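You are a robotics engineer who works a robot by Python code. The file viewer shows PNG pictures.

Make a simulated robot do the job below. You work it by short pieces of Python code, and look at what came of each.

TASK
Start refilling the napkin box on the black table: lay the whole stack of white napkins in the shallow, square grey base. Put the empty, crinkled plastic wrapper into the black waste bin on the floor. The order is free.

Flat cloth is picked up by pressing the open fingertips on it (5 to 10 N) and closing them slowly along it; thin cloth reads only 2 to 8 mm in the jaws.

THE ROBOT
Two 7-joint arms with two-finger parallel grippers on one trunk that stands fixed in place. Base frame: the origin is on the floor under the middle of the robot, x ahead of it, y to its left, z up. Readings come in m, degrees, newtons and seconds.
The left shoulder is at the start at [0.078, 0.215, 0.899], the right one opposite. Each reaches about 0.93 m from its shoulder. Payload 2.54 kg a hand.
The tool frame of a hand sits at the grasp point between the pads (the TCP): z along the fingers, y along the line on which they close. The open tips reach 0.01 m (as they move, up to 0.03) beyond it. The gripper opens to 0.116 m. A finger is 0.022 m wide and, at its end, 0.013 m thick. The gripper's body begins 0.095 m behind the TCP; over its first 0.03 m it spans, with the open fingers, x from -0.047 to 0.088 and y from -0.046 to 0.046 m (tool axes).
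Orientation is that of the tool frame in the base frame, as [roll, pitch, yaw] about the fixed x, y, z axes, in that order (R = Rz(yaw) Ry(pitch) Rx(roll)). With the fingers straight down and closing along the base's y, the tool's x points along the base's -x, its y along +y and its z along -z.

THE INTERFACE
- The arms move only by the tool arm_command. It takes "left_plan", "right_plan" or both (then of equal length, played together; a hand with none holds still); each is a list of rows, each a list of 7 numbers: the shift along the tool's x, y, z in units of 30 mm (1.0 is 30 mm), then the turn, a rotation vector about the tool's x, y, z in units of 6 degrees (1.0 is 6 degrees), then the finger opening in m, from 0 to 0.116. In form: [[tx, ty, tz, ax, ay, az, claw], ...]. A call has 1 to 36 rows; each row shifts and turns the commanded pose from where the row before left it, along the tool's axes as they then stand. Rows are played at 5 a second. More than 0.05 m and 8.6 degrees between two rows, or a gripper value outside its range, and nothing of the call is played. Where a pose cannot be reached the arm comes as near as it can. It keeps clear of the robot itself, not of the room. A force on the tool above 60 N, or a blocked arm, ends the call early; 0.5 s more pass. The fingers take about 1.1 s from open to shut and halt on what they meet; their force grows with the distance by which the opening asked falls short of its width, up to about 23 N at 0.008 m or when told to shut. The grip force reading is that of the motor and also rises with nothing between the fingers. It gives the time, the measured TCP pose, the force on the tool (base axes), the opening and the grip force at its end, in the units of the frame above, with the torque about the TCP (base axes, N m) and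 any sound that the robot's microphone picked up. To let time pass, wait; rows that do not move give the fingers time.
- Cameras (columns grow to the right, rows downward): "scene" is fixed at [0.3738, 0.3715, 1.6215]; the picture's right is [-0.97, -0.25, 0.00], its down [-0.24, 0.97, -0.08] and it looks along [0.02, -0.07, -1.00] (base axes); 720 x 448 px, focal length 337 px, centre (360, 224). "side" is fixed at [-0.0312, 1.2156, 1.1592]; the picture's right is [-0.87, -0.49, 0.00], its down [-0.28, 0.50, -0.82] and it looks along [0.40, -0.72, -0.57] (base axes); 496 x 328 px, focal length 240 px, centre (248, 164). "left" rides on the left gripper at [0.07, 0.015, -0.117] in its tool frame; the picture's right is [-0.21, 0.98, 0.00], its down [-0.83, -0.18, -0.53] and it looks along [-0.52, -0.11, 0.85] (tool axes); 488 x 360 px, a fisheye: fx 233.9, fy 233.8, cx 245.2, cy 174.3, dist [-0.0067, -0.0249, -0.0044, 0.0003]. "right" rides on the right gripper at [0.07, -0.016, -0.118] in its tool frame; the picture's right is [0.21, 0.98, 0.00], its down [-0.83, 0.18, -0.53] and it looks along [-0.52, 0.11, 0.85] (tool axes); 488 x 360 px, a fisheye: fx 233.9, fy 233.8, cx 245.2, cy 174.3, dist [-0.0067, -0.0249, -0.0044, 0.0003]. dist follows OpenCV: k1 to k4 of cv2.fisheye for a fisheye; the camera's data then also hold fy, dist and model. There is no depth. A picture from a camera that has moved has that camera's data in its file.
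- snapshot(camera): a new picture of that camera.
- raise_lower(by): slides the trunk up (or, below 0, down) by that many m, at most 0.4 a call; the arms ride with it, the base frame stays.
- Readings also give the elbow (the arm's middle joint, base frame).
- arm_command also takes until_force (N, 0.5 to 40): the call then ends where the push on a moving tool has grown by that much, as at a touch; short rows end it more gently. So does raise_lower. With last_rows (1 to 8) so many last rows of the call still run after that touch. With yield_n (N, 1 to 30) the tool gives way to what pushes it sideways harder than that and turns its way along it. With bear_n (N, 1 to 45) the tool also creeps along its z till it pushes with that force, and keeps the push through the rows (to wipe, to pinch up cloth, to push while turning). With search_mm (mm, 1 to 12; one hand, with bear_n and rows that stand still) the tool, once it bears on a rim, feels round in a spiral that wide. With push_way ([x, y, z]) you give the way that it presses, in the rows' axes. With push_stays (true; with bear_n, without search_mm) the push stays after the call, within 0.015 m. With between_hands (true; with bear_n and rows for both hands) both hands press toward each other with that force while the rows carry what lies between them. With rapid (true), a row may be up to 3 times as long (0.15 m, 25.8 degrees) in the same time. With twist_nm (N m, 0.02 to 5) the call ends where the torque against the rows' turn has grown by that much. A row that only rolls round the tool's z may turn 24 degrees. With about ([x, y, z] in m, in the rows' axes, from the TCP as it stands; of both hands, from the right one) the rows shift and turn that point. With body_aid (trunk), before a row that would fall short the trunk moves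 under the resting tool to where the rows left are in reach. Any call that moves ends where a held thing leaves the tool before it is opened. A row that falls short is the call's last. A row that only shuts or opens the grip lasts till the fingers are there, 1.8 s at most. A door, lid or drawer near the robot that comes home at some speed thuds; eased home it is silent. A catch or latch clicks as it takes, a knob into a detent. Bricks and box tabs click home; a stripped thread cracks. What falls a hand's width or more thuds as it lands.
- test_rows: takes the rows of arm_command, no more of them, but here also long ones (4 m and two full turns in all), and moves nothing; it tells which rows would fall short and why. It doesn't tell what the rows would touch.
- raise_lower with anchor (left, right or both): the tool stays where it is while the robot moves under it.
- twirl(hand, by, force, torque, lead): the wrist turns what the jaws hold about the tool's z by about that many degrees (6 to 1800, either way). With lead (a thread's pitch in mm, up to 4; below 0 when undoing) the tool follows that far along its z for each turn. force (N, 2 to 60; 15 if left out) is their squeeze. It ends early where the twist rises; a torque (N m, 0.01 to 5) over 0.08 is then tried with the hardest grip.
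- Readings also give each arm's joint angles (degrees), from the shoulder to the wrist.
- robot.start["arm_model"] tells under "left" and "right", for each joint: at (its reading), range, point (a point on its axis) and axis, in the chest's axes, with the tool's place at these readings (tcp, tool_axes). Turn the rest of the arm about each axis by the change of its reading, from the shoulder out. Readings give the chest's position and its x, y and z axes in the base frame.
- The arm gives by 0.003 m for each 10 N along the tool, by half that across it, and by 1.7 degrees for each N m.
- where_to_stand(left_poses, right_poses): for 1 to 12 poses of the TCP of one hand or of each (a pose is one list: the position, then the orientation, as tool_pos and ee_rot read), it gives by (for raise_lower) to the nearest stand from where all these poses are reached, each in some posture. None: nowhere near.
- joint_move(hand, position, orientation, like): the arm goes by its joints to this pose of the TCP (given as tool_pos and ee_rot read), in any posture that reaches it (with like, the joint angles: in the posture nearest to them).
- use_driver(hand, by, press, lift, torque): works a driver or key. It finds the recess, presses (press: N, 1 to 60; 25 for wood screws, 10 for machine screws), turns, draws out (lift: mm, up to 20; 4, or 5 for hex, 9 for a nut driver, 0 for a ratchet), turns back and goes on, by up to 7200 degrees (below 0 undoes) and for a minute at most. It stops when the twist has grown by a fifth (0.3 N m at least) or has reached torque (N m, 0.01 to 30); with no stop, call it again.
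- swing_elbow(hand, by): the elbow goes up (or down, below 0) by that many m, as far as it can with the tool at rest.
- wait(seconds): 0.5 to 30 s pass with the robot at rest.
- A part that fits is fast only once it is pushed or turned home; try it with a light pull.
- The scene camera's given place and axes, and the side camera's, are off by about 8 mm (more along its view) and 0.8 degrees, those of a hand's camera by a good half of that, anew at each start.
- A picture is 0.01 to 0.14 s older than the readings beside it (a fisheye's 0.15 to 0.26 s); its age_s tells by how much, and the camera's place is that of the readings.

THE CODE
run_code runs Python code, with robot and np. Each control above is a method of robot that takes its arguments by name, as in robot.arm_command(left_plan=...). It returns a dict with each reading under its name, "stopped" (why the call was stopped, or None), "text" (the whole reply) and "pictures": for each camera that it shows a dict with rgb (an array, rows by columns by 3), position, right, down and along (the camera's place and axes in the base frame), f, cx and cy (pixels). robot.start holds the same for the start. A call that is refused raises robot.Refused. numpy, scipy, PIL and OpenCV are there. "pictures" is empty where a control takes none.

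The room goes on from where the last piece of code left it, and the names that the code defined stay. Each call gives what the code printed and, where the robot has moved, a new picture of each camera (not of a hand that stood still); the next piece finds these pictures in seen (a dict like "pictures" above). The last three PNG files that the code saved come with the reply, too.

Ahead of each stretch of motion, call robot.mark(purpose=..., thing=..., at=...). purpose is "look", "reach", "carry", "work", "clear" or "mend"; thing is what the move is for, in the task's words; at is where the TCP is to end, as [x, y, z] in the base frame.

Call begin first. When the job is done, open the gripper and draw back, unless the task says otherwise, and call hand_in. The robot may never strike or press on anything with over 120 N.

Request:
begin()

```text
The code runs in /workdir/runs/start0.
time_s: 0.0
left_tool_pos: [0.2711, 0.3047, 1.0394]
left_ee_rot: [180.0, 0.0, -179.9]
left_contact_force: [0.0, -1.1, -0.4]
left_moment: [0.03, 0.03, 0.01]
left_width: 0.1159
left_finger_force: 0.1
left_joint angles: [16.4, 127.4, 33.0, 109.1, -32.4, 115.2, -140.7]
left_elbow: [0.0316, 0.4857, 1.1152]
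right_tool_pos: [0.4785, 0.057, 1.0227]
right_ee_rot: [-180.0, 0.1, 179.9]
right_contact_force: [0.3, 0.5, 0.1]
right_moment: [0.0, -0.02, 0.0]
right_width: 0.1159
right_finger_force: 0.1
right_joint angles: [125.1, 4.6, -78.7, 65.5, -61.2, 115.2, -109.0]
right_elbow: [0.3623, -0.2234, 1.1034]
trunk travel left (down, up): [-0.136, 0.153]
chest position: [0.0487, -0.0004, 0.8982]
chest axes: [[1.0, 0.0004, 0.0], [-0.0004, 1.0, 0.0], [0.0, 0.0, 1.0]]
at 0 s; pictures: scene, right, left, side
```

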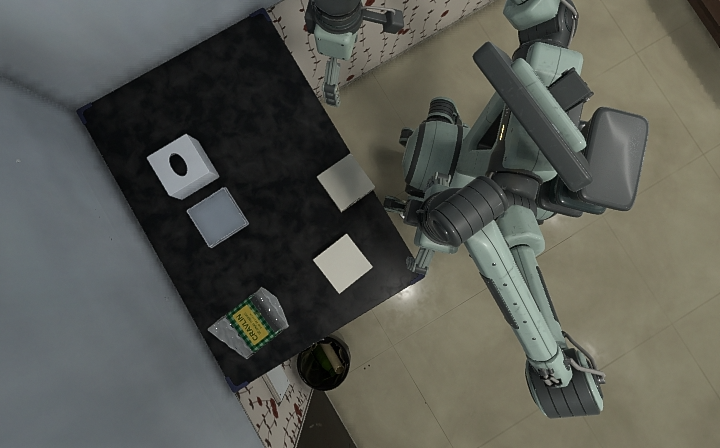

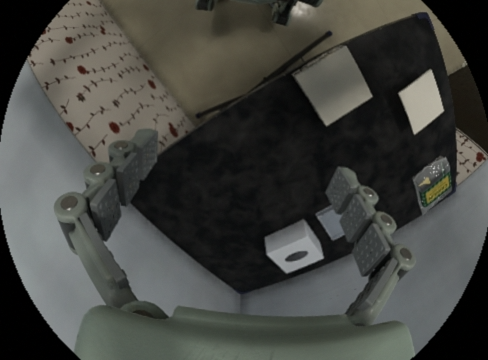

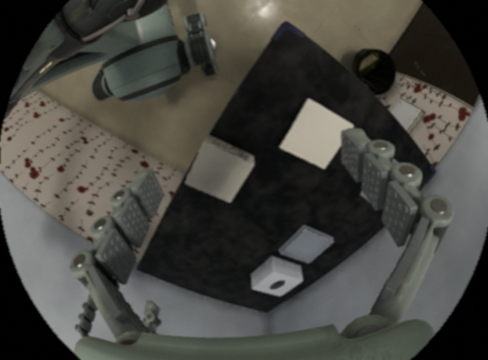

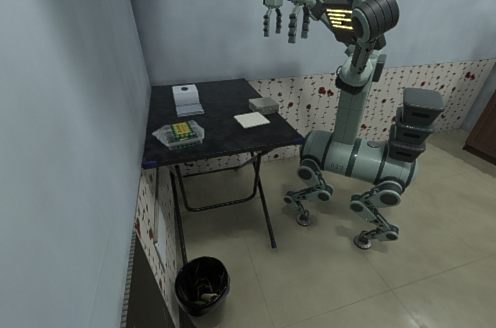

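```python
from PIL import Image
import cv2
print(robot.start.keys())
P=robot.start['pictures']
for k,p in P.items():
    print(k,{a:b for a,b in p.items() if a!='rgb'})
print(robot.start['arm_model'])
def crop(p,box,s,name):
    im=Image.fromarray(p['rgb']).crop(box)
    im=im.resize((im.width*s,im.height*s),Image.BICUBIC); im.save(name)
crop(P['scene'],(130,110,430,410),4,'a.png')
crop(P['side'],(130,60,320,190),6,'b.png')
crop(P['left'],(160,10,440,330),4,'c.png')
```

```text
dict_keys(['stopped', 'text', 'time_s', 'left_tool_pos', 'left_ee_rot', 'left_contact_force', 'left_moment', 'left_width', 'left_finger_force', 'left_joint angles', 'left_elbow', 'right_tool_pos', 'right_ee_rot', 'right_contact_force', 'right_moment', 'right_width', 'right_finger_force', 'right_joint angles', 'right_elbow', 'trunk travel left (down, up)', 'chest position', 'chest axes', 'pictures', 'arm_model'])
scene {'position': array([0.3738, 0.3715, 1.6215]), 'right': array([-0.9695, -0.2451,  0.    ]), 'down': array([-0.2444,  0.9667, -0.0764]), 'along': array([ 0.0187, -0.0741, -0.9971]), 'f': 336.9, 'cx': 360.0, 'cy': 224.0, 'age_s': 0.029}
right {'position': array([0.4069, 0.0419, 1.1409]), 'right': array([-0.2138,  0.9769, -0.    ]), 'down': array([0.8256, 0.1807, 0.5347]), 'along': array([ 0.5223,  0.1143, -0.8451]), 'f': 233.9, 'cx': 245.2, 'cy': 174.3, 'fy': 233.8, 'dist': array([-0.0067, -0.0249, -0.0044,  0.0003]), 'model': 'fisheye', 'age_s': 0.196}
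left {'position': array([0.2012, 0.3184, 1.1571]), 'right': array([ 2.138e-01,  9.769e-01, -5.000e-04]), 'down': array([ 0.8268, -0.1806,  0.5326]), 'along': array([ 0.5202, -0.1143, -0.8464]), 'f': 233.9, 'cx': 245.2, 'cy': 174.3, 'fy': 233.8, 'dist': array([-0.0067, -0.0249, -0.0044,  0.0003]), 'model': 'fisheye', 'age_s': 0.237}
side {'position': array([-0.0312,  1.2156,  1.1592]), 'right': array([-0.8728, -0.4881,  0.    ]), 'down': array([-0.2779,  0.497 , -0.822 ]), 'along': array([ 0.4013, -0.7175, -0.5694]), 'f': 240.5, 'cx': 248.0, 'cy': 164.0, 'age_s': 0.045}
{'left': {'at': [16.41, 127.42, 33.04, 109.11, -32.38, 115.16, -140.69], 'range': [[-66.0, 170.0], [-23.0, 147.0], [-147.0, 147.0], [2.0, 144.0], [-164.0, 164.0], [-115.0, 115.0], [-172.0, 172.0]], 'point': [[0.03, 0.1506, 0.0], [0.03, 0.215, 0.0], [0.012, 0.2984, 0.0612], [-0.0164, 0.4863, 0.2171], [0.061, 0.4368, 0.2786], [0.223, 0.3043, 0.377], [0.223, 0.3043, 0.322]], 'axis': [[0.0, -1.0, 0.0], [0.9593, 0.0, 0.2824], [0.1716, -0.7942, -0.583], [0.711, 0.5095, -0.4846], [-0.7005, 0.5731, -0.4253], [0.6332, 0.774, 0.0], [-0.0001, 0.0001, 1.0]], 'slides': [False, False, False, False, False, False, False], 'tcp': [0.223, 0.3043, 0.142], 'tool_axes': [[-1.0, -0.0005, -0.0001], [-0.0005, 1.0, -0.0001], [0.0001, -0.0001, -1.0]]}, 'right': {'at': [125.13, 4.64, -78.68, 65.47, -61.22, 115.16, -108.98], 'range': [[-66.0, 170.0], [-23.0, 147.0], [-147.0, 147.0], [2.0, 144.0], [-164.0, 164.0], [-115.0, 115.0], [-172.0, 172.0]], 'point': [[0.03, -0.1506, 0.0], [0.03, -0.215, 0.0], [0.1156, -0.2235, 0.0602], [0.3144, -0.2238, 0.2048], [0.3617, -0.1403, 0.2599], [0.4298, 0.0575, 0.3583], [0.4298, 0.0576, 0.3033]], 'axis': [[0.0, -1.0, 0.0], [0.5754, 0.0, -0.8179], [0.8152, -0.0809, 0.5735], [-0.5772, -0.1957, 0.7928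], [0.2946, 0.8555, 0.4257], [-0.9454, 0.3258, -0.0005], [0.0007, 0.0004, -1.0]], 'slides': [False, False, False, False, False, False, False], 'tcp': [0.4299, 0.0576, 0.1233], 'tool_axes': [[-1.0, 0.0007, -0.0007], [0.0007, 1.0, 0.0004], [0.0007, 0.0004, -1.0]]}}
at 0 s; pictures: a.png, b.png, c.png
```

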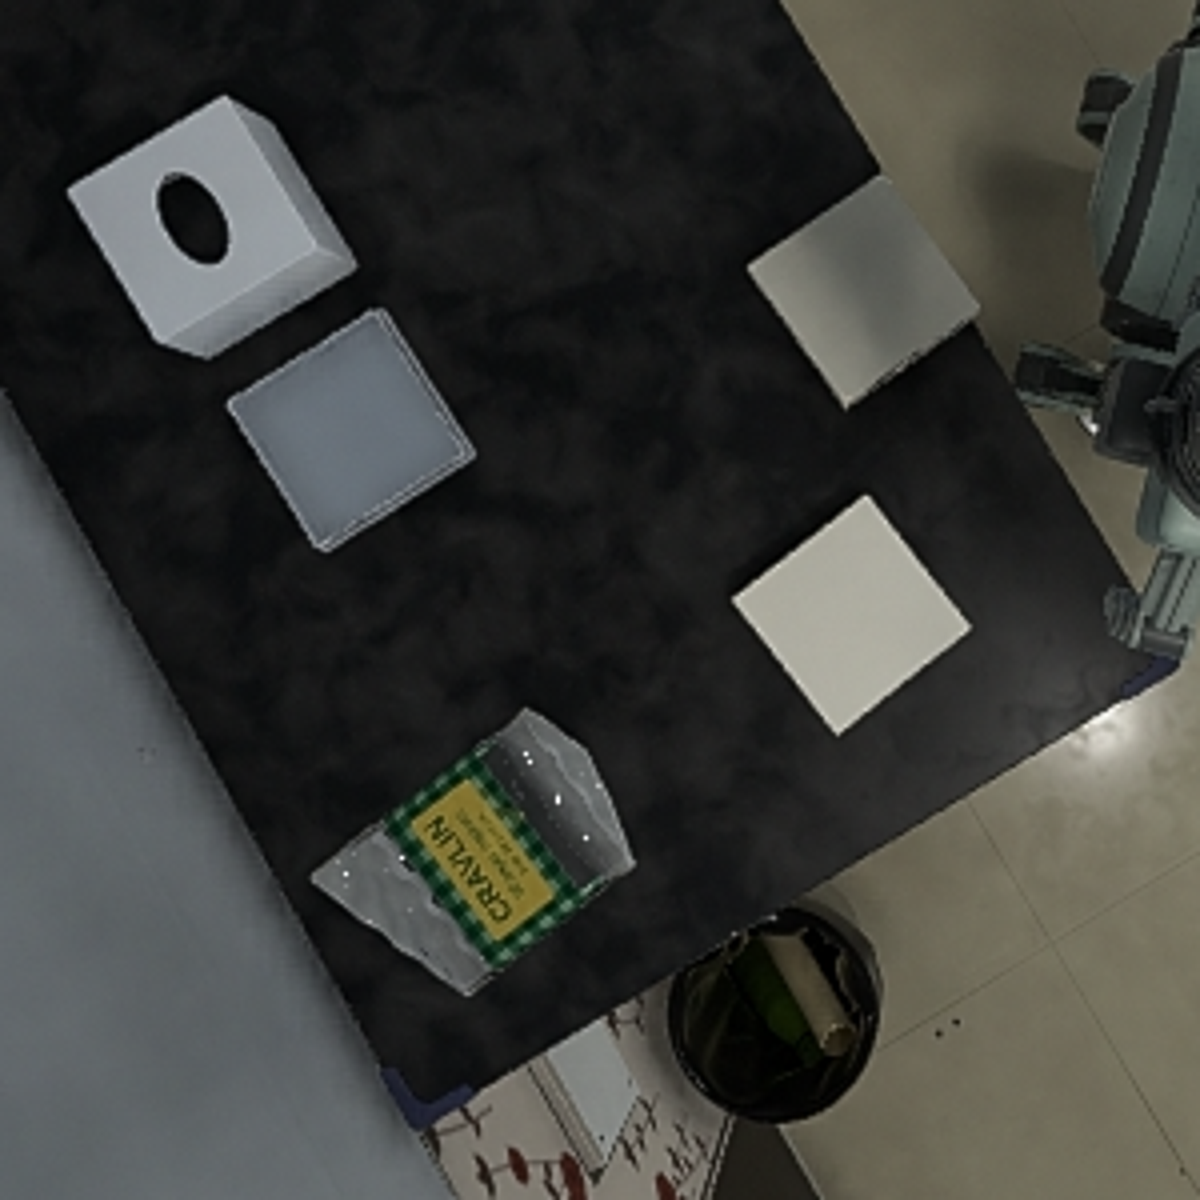

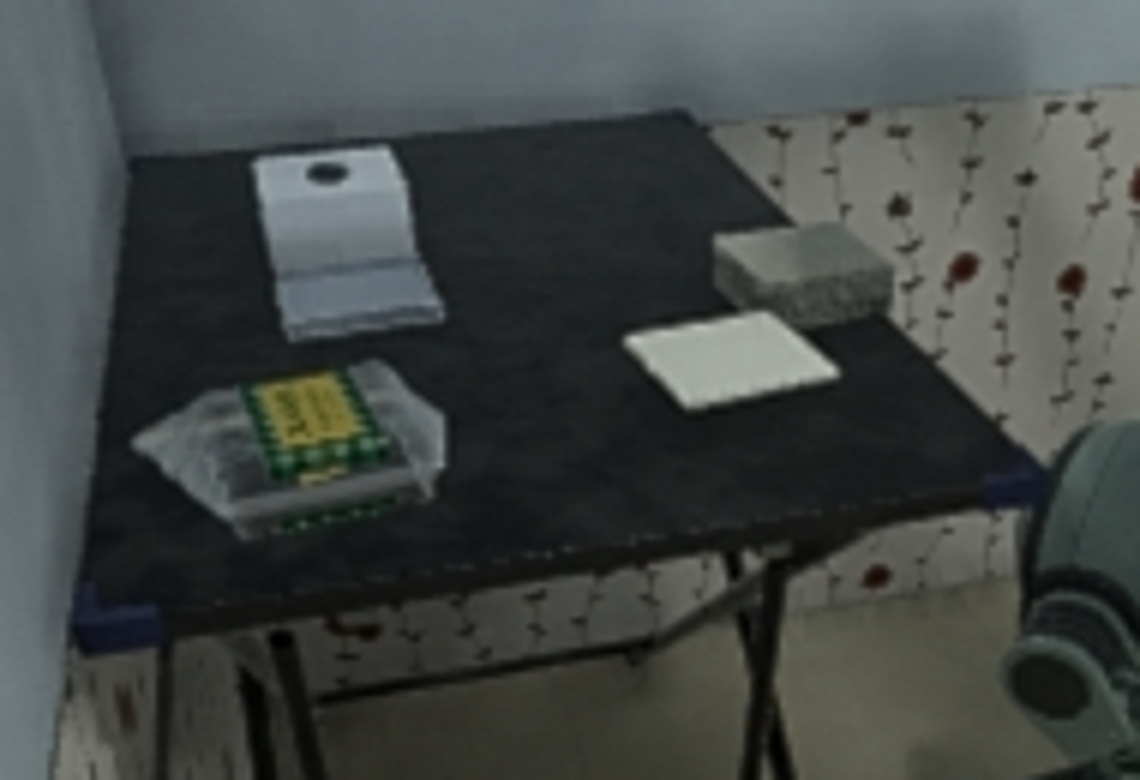

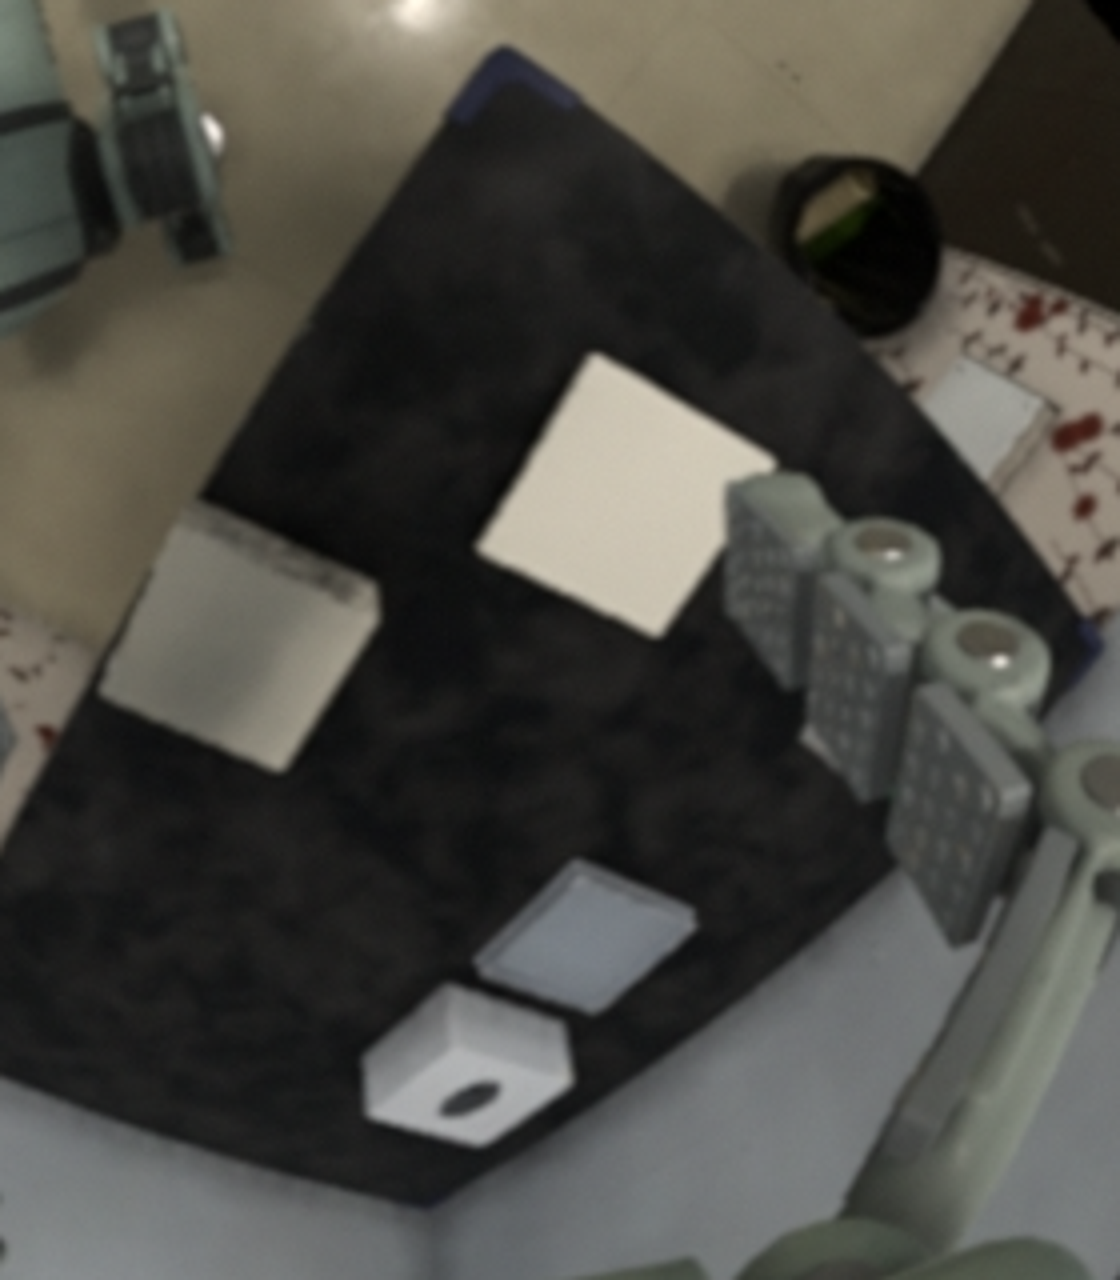

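```python
def avg(cam,n=8):
    ims=[];p=None
    for i in range(n):
        r=robot.snapshot(camera=cam); p=r['pictures'][cam]; ims.append(p['rgb'].astype(float))
    p=dict(p); p['rgb']=np.clip(np.mean(ims,0),0,255).astype(np.uint8); return p
A={c:avg(c) for c in ['scene','side','left','right']}
def crop(p,box,s,name,gain=1.0):
    im=Image.fromarray(np.clip(p['rgb']*gain,0,255).astype(np.uint8)).crop(box)
    im=im.resize((im.width*s,im.height*s),Image.BICUBIC); im.save(name)
crop(A['scene'],(300,140,400,300),8,'a.png',1.3)
crop(A['side'],(220,85,310,150),12,'b.png',1.3)
crop(A['right'],(280,10,470,150),6,'c.png',1.3)
print(robot.snapshot(camera='scene')['text'])
```

```text
taken
at 0 s; pictures: a.png, b.png, c.png
```

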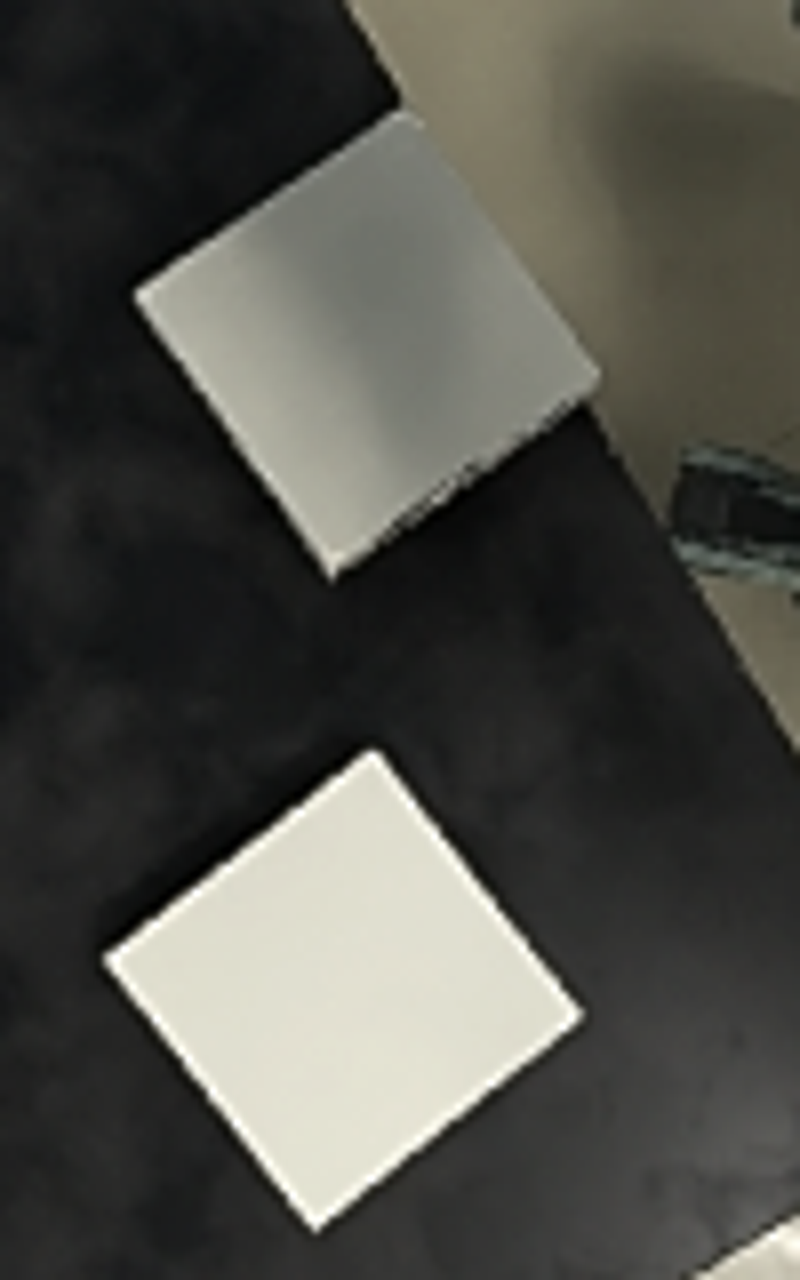

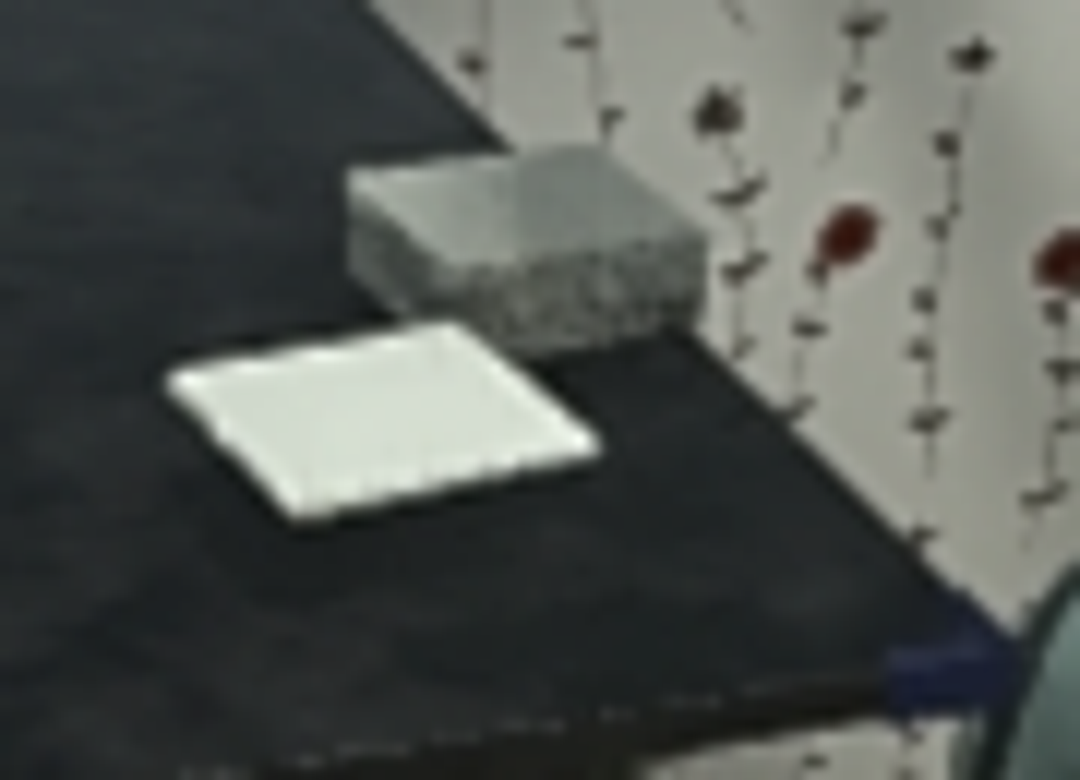

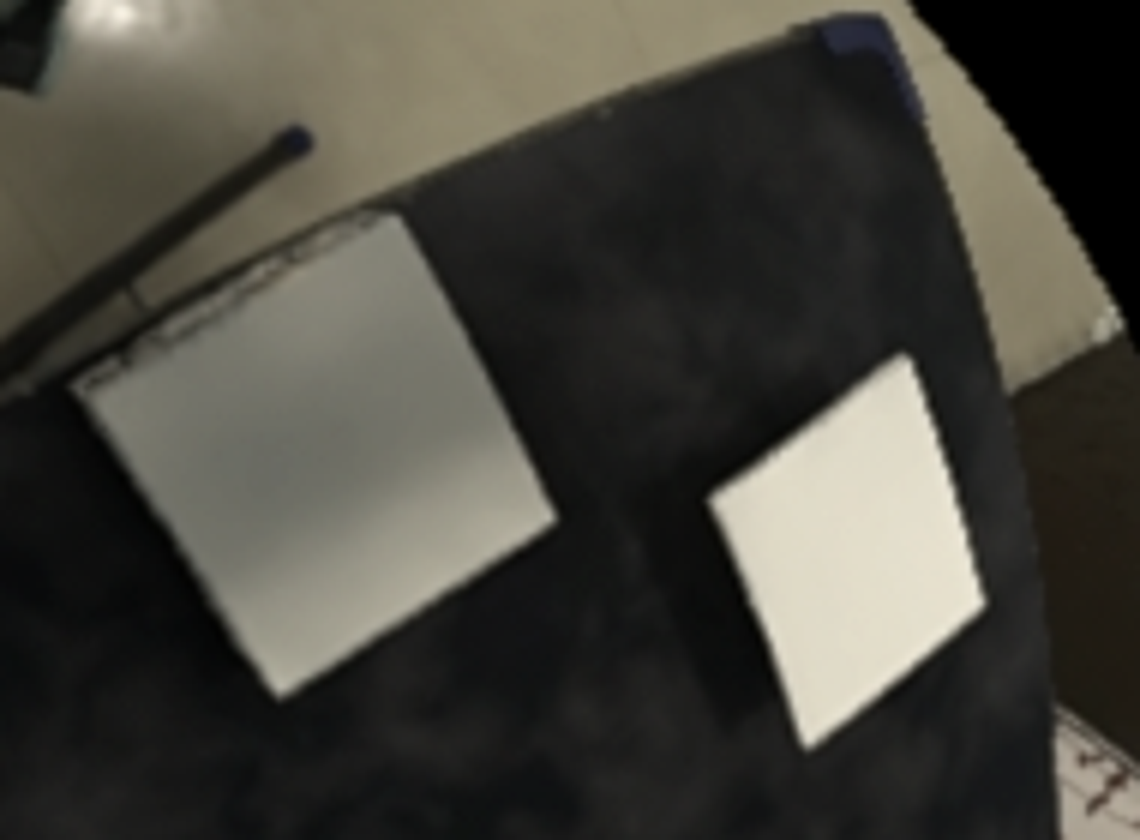

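```python
def ray(p,u,v):
    if p.get('model')=='fisheye':
        K=np.array([[p['f'],0,p['cx']],[0,p['fy'],p['cy']],[0,0,1]])
        xd=(u-p['cx'])/p['f']; yd=(v-p['cy'])/p['fy']; td=np.hypot(xd,yd); t=td; k=p['dist']
        for i in range(30):
            t=t-(t*(1+k[0]*t**2+k[1]*t**4+k[2]*t**6+k[3]*t**8)-td)/(1+3*k[0]*t**2+5*k[1]*t**4+7*k[2]*t**6+9*k[3]*t**8)
        s=np.sin(t)/max(td,1e-9); d=p['right']*xd*s+p['down']*yd*s+p['along']*np.cos(t)
    else:
        d=p['right']*(u-p['cx'])/p['f']+p['down']*(v-p['cy'])/p['f']+p['along']
    return np.array(p['position']),d/np.linalg.norm(d)
def proj(p,X):
    d=np.array(X)-p['position']; x,y,z=d@p['right'],d@p['down'],d@p['along']
    if p.get('model')=='fisheye':
        r=np.hypot(x,y); t=np.arctan2(r,z); k=p['dist']; td=t*(1+k[0]*t**2+k[1]*t**4+k[2]*t**6+k[3]*t**8)
        return np.array([p['cx']+p['f']*td*x/r,p['cy']+p['fy']*td*y/r])
    return np.array([p['cx']+p['f']*x/z,p['cy']+p['f']*y/z])
def onz(p,u,v,z):
    o,d=ray(p,u,v); return o+d*(z-o[2])/d[2]
def tri(obs):
    M=np.zeros((3,3));b=np.zeros(3)
    for p,u,v in obs:
        o,d=ray(p,u,v); Q=np.eye(3)-np.outer(d,d); M+=Q;b+=Q@o
    X=np.linalg.solve(M,b)
    return X,[np.round(proj(p,X)-[u,v],1).tolist() for p,u,v in obs]
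np.set_printoptions(precision=4,suppress=True)
sc=lambda x,y:(A['scene'],300+x/8,140+y/8)
sd=lambda x,y:(A['side'],220+x/12,85+y/12)
rt=lambda x,y:(A['right'],280+x/6,10+y/6)
lf=lambda x,y:(A['left'],160+x/4,10+y/4)
sc4=lambda x,y:(A['scene'],130+x/4,110+y/4)
sd6=lambda x,y:(A['side'],130+x/6,60+y/6)
print('flat')
print(tri([sc(375,745),sd(455,320),rt(705,497),lf(475,548)]))
print(tri([sc(585,1016),sd(605,450),rt(908,350),lf(594,351)]))
print(tri([sc(316,1235),sd(297,520),rt(988,605),lf(778,462)]))
print(tri([sc(102,958),sd(162,378),rt(806,752),lf(658,640)]))
print('stack')
print(tri([sc(408,105),sd(600,143),rt(80,400),lf(98,692)]))
print(tri([sc(603,378),sd(708,235),rt(400,215),lf(185,525)]))
print(tri([sc(330,570),sd(447,265),rt(560,520),lf(380,618)]))
print(tri([sc(132,293),sd(347,172),rt(280,703),lf(282,775)]))
print('table corner')
print(tri([sc4(1182,665),sd6(1050,475),rt(885,18),lf(503,45)]))
print(tri([sc4(418,1130),sd6(78,618),lf(1100,655)]))
print('base')
print(tri([sc4(383,308),sd6(424,260),lf(475,966)]))
print(tri([sc4(477,455),sd6(444,305),lf(580,860)]))
print(tri([sc4(324,553),sd6(287,325),lf(697,918)]))
print(tri([sc4(226,404),sd6(275,275),lf(592,1014)]))
crop(A['side'],(220,85,310,150),12,'b.png',3)
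crop(A['scene'],(300,140,400,300),8,'a.png',3)
crop(A['right'],(280,10,470,150),6,'c.png',4)
```

```text
flat
(array([0.408 , 0.3397, 0.7538]), [[3.3, 1.4], [0.3, 0.3], [-1.4, 2.5], [0.3, 2.6]])
(array([0.3195, 0.4082, 0.7542]), [[4.0, 2.0], [-0.1, -0.4], [-2.0, 2.0], [0.1, 2.1]])
(array([0.3866, 0.4976, 0.7529]), [[3.5, 2.4], [-0.5, -0.9], [-2.3, 1.3], [-0.1, 0.9]])
(array([0.4766, 0.429 , 0.7535]), [[2.9, 2.0], [0.2, -0.3], [-2.2, 2.4], [0.2, 0.9]])
stack
(array([0.4497, 0.1307, 0.7488]), [[3.5, 0.9], [-0.1, 0.1], [-1.8, 3.2], [0.8, 1.4]])
(array([0.3665, 0.2058, 0.7502]), [[2.9, 1.6], [0.4, -0.0], [-1.8, 3.0], [0.3, 2.0]])
(array([0.4369, 0.2883, 0.7518]), [[3.0, 1.4], [0.5, 0.2], [-2.0, 3.0], [0.8, 2.0]])
(array([0.5223, 0.2162, 0.7515]), [[3.1, 1.5], [0.1, -0.1], [-2.6, 3.0], [0.9, 0.7]])
table corner
(array([0.1759, 0.3994, 0.7146]), [[3.9, 2.0], [-0.2, -0.7], [-1.7, 0.9], [0.5, 2.4]])
(array([0.5966, 0.8131, 0.7096]), [[1.5, 0.6], [-1.1, -0.5], [-0.9, 0.3]])
base
(array([0.7661, 0.2958, 0.7126]), [[1.6, 0.5], [-0.8, -0.1], [-0.7, 0.6]])
(array([0.6752, 0.379 , 0.7159]), [[1.7, 1.3], [-0.1, 0.7], [-0.9, 2.7]])
(array([0.7582, 0.4669, 0.7168]), [[1.1, 0.9], [-0.2, 0.3], [-0.8, 1.3]])
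(array([0.8519, 0.3843, 0.7147]), [[1.1, 0.0], [-0.8, -0.4], [-0.4, -0.2]])
at 0 s; pictures: b.png, a.png, c.png
```

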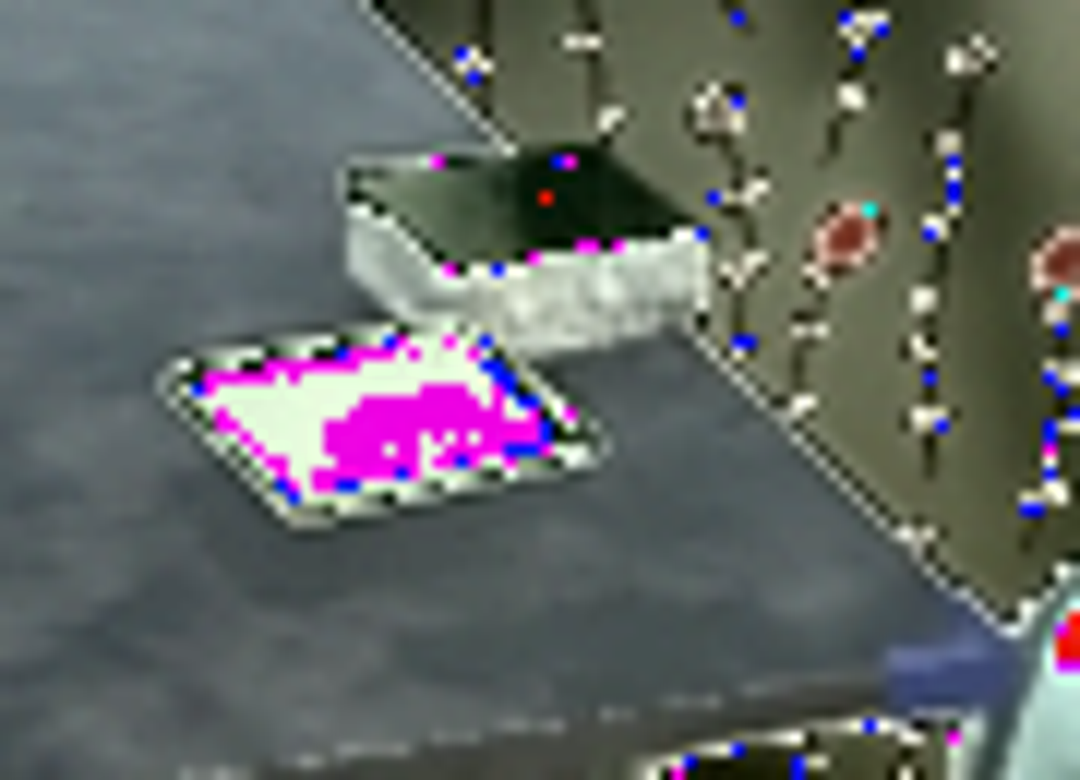

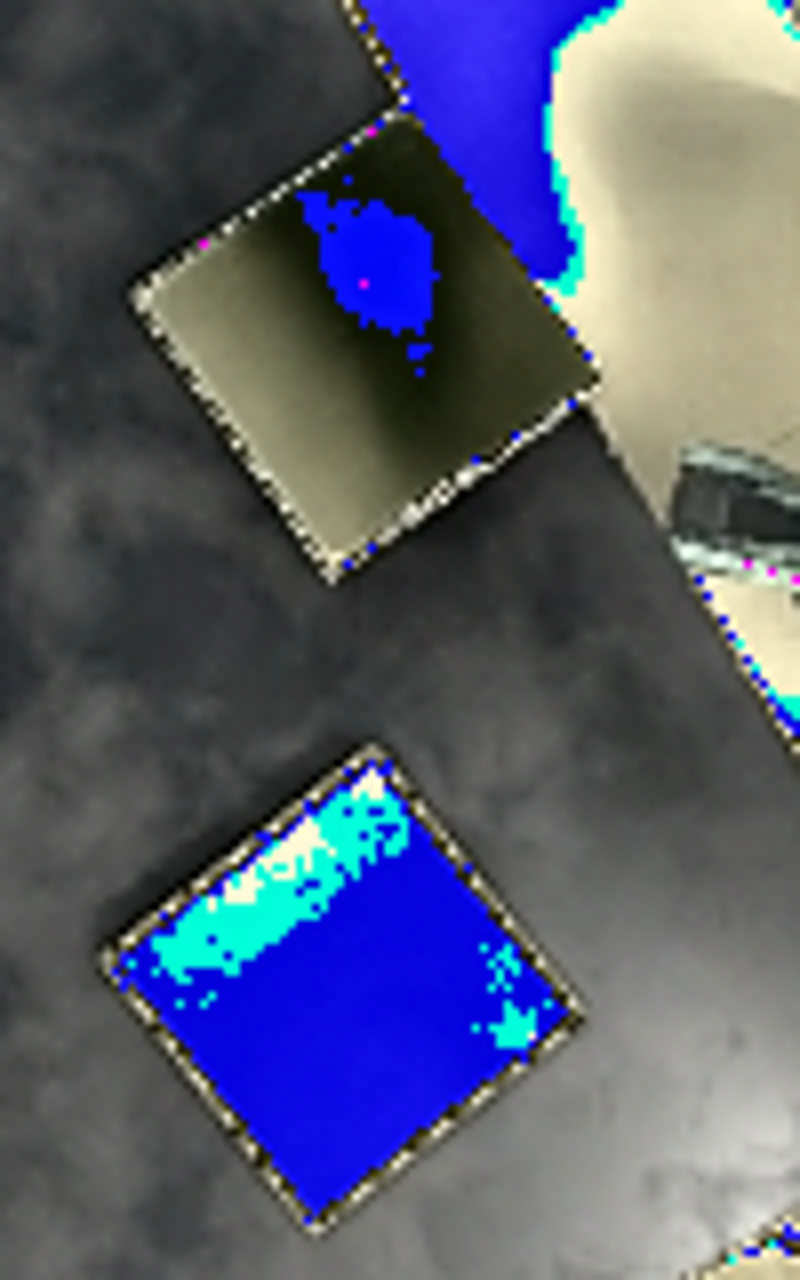

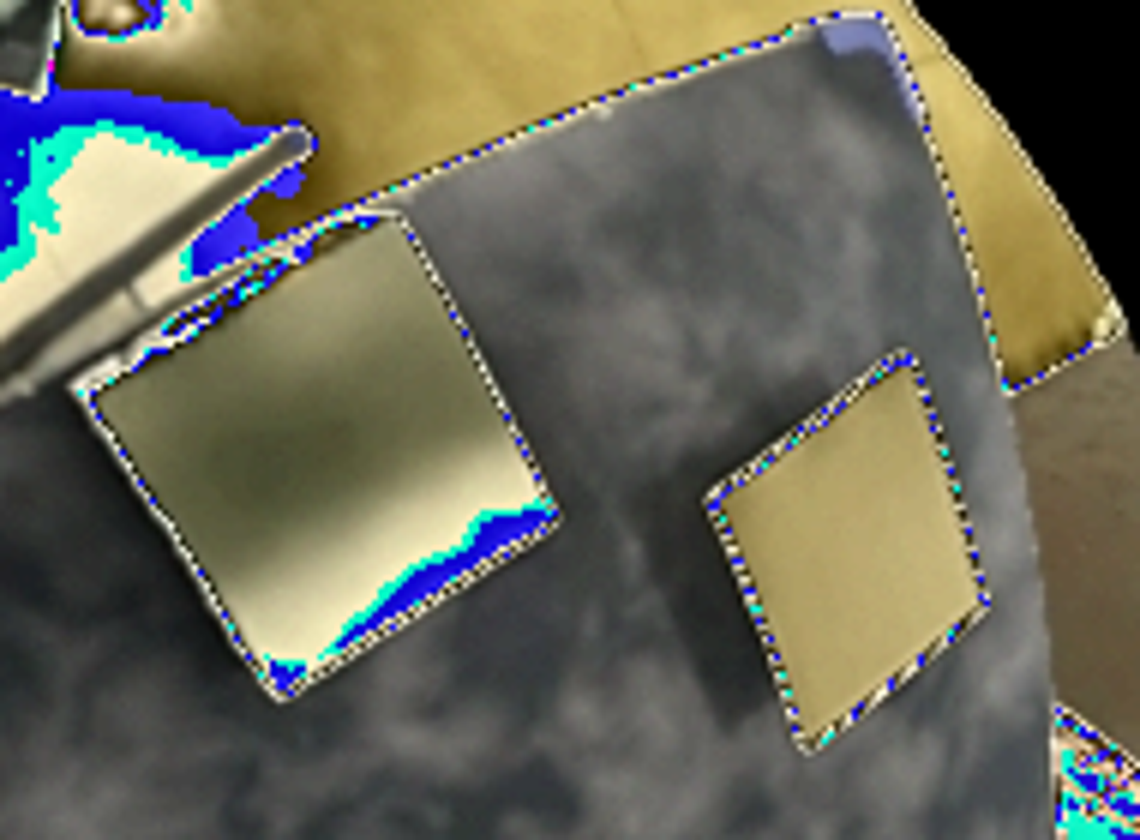

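```python
def crop(p,box,s,name,gain=1.0,gam=1.0):
    x=np.clip((p['rgb'].astype(float)/255*gain),0,1)**gam*255
    im=Image.fromarray(x.astype(np.uint8)).crop(box)
    im=im.resize((im.width*s,im.height*s),Image.BICUBIC); im.save(name)
def avg(cam,n=8):
    ims=[];p=None
    for i in range(n):
        r=robot.snapshot(camera=cam); p=r['pictures'][cam]; ims.append(p['rgb'].astype(float))
    p=dict(p); p['rgb']=np.mean(ims,0); return p
A={c:avg(c,16) for c in ['scene','side','left','right']}
crop(A['side'],(220,85,310,150),12,'b.png',4.0)
crop(A['left'],(170,80,370,220),6,'a.png',4.0)
crop(A['right'],(280,10,470,150),6,'c.png',5.0)
```

```text
at 0 s; pictures: b.png, a.png, c.png
```

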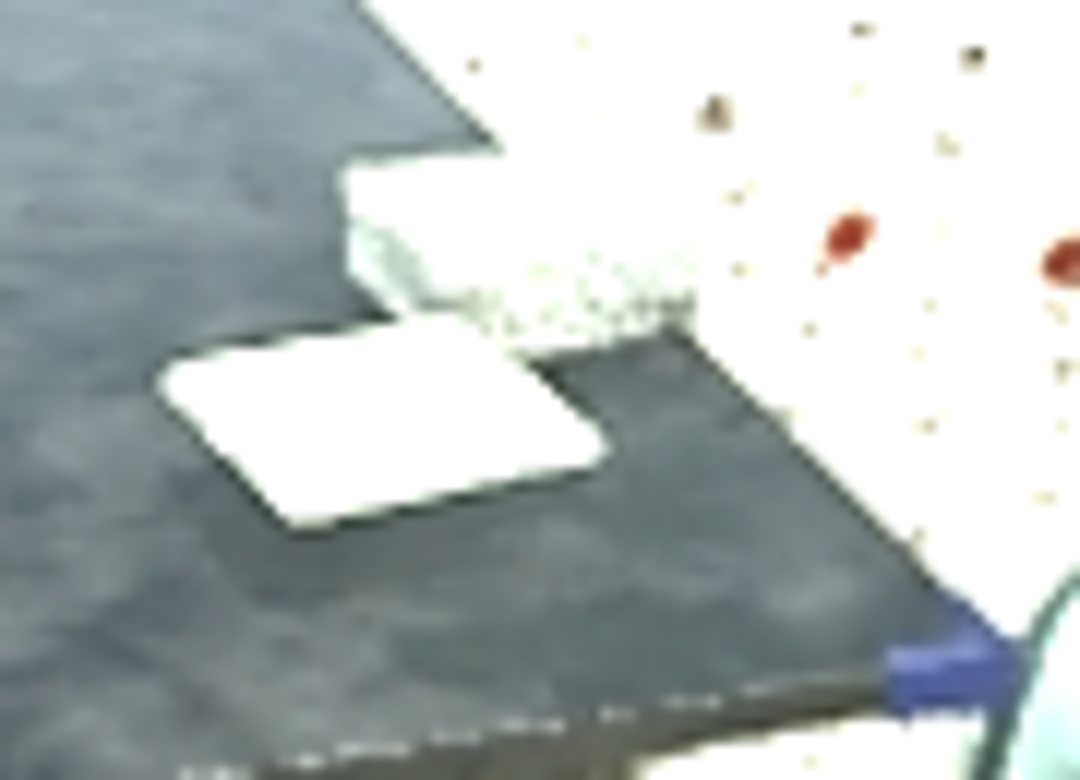

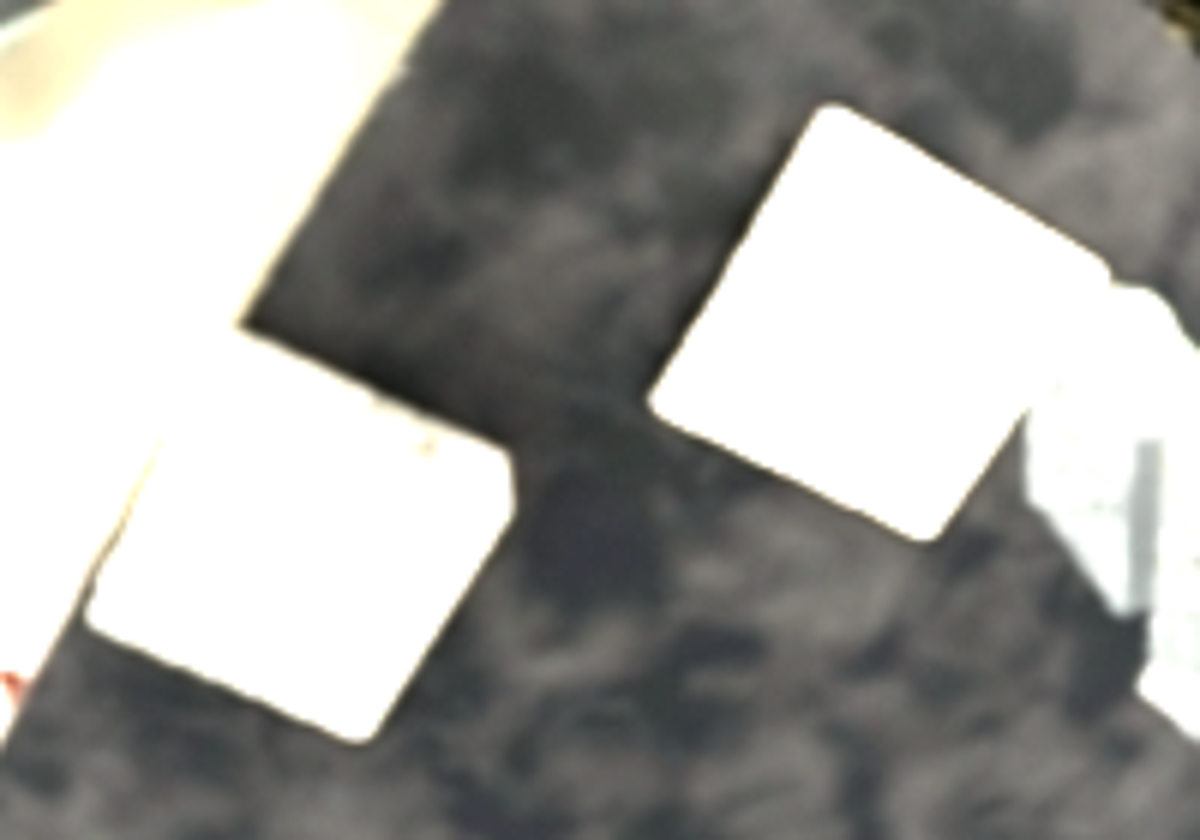

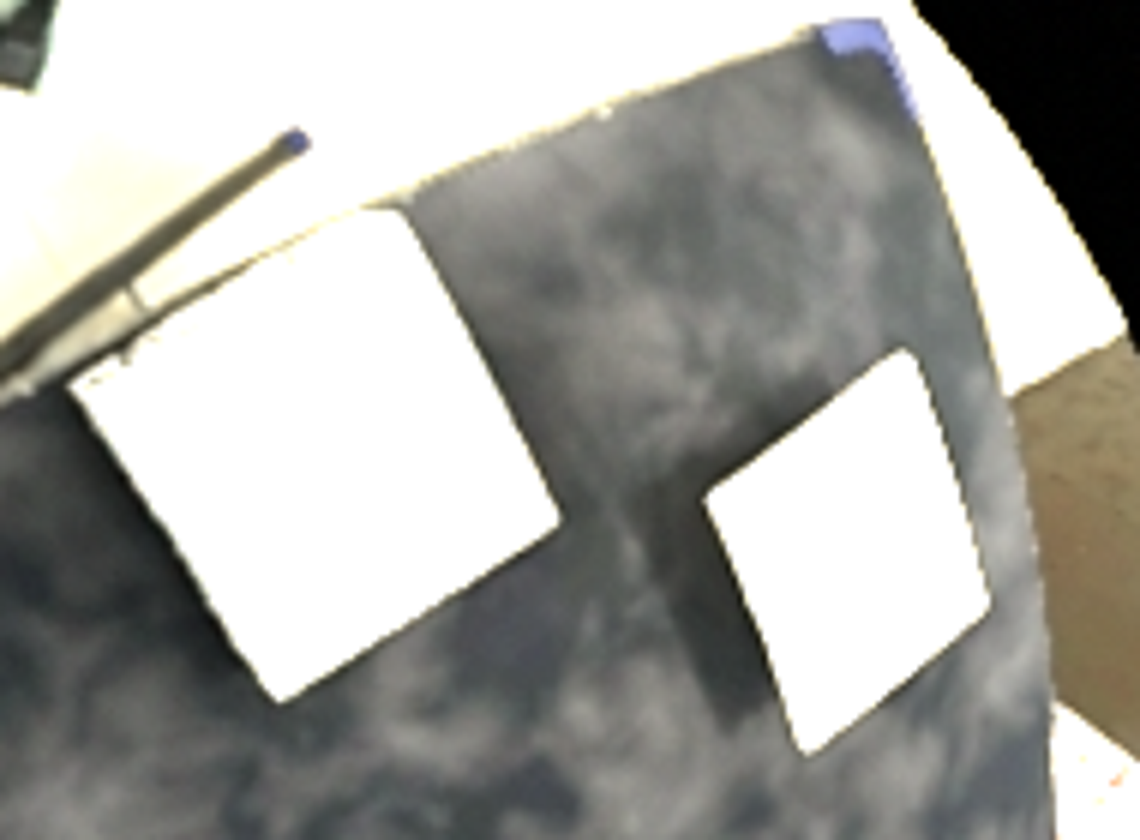

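```python
r=robot.wait(seconds=0.5)
print(r['text'])
B={c:avg(c,8) for c in ['scene','side','left','right']}
crop(B['side'],(220,85,310,150),12,'b.png',1.5,0.7)
crop(B['left'],(170,80,370,220),6,'a.png',1.2,0.7)
crop(B['side'],(130,100,230,180),12,'c.png',1.3,0.8)
```

```text
time_s: 0.5
left_tool_pos: [0.2712, 0.3046, 1.0394]
left_ee_rot: [180.0, 0.0, -179.9]
left_contact_force: [0.8, 0.3, 0.2]
left_mean force: [-0.08, -0.16, -0.02]
left_moment: [0.0, 0.0, -0.01]
left_width: 0.1159
left_finger_force: 0.0
left_joint angles: [16.4, 127.4, 33.0, 109.1, -32.4, 115.2, -140.7]
left_elbow: [0.0326, 0.485, 1.1159]
right_tool_pos: [0.4786, 0.0569, 1.0227]
right_ee_rot: [-180.0, 0.1, 179.9]
right_contact_force: [-0.9, 0.1, 0.1]
right_mean force: [0.02, 0.06, 0.37]
right_moment: [0.01, 0.01, -0.01]
right_width: 0.1159
right_finger_force: 0.2
right_joint angles: [125.1, 4.6, -78.7, 65.5, -61.2, 115.2, -109.0]
right_elbow: [0.3623, -0.2234, 1.1034]
trunk travel left (down, up): [-0.136, 0.153]
chest position: [0.0487, -0.0004, 0.8982]
chest axes: [[1.0, 0.0, 0.0], [0.0, 1.0, 0.0], [0.0, 0.0, 1.0]]
at 1 s; pictures: scene, side, b.png, a.png, c.png
```

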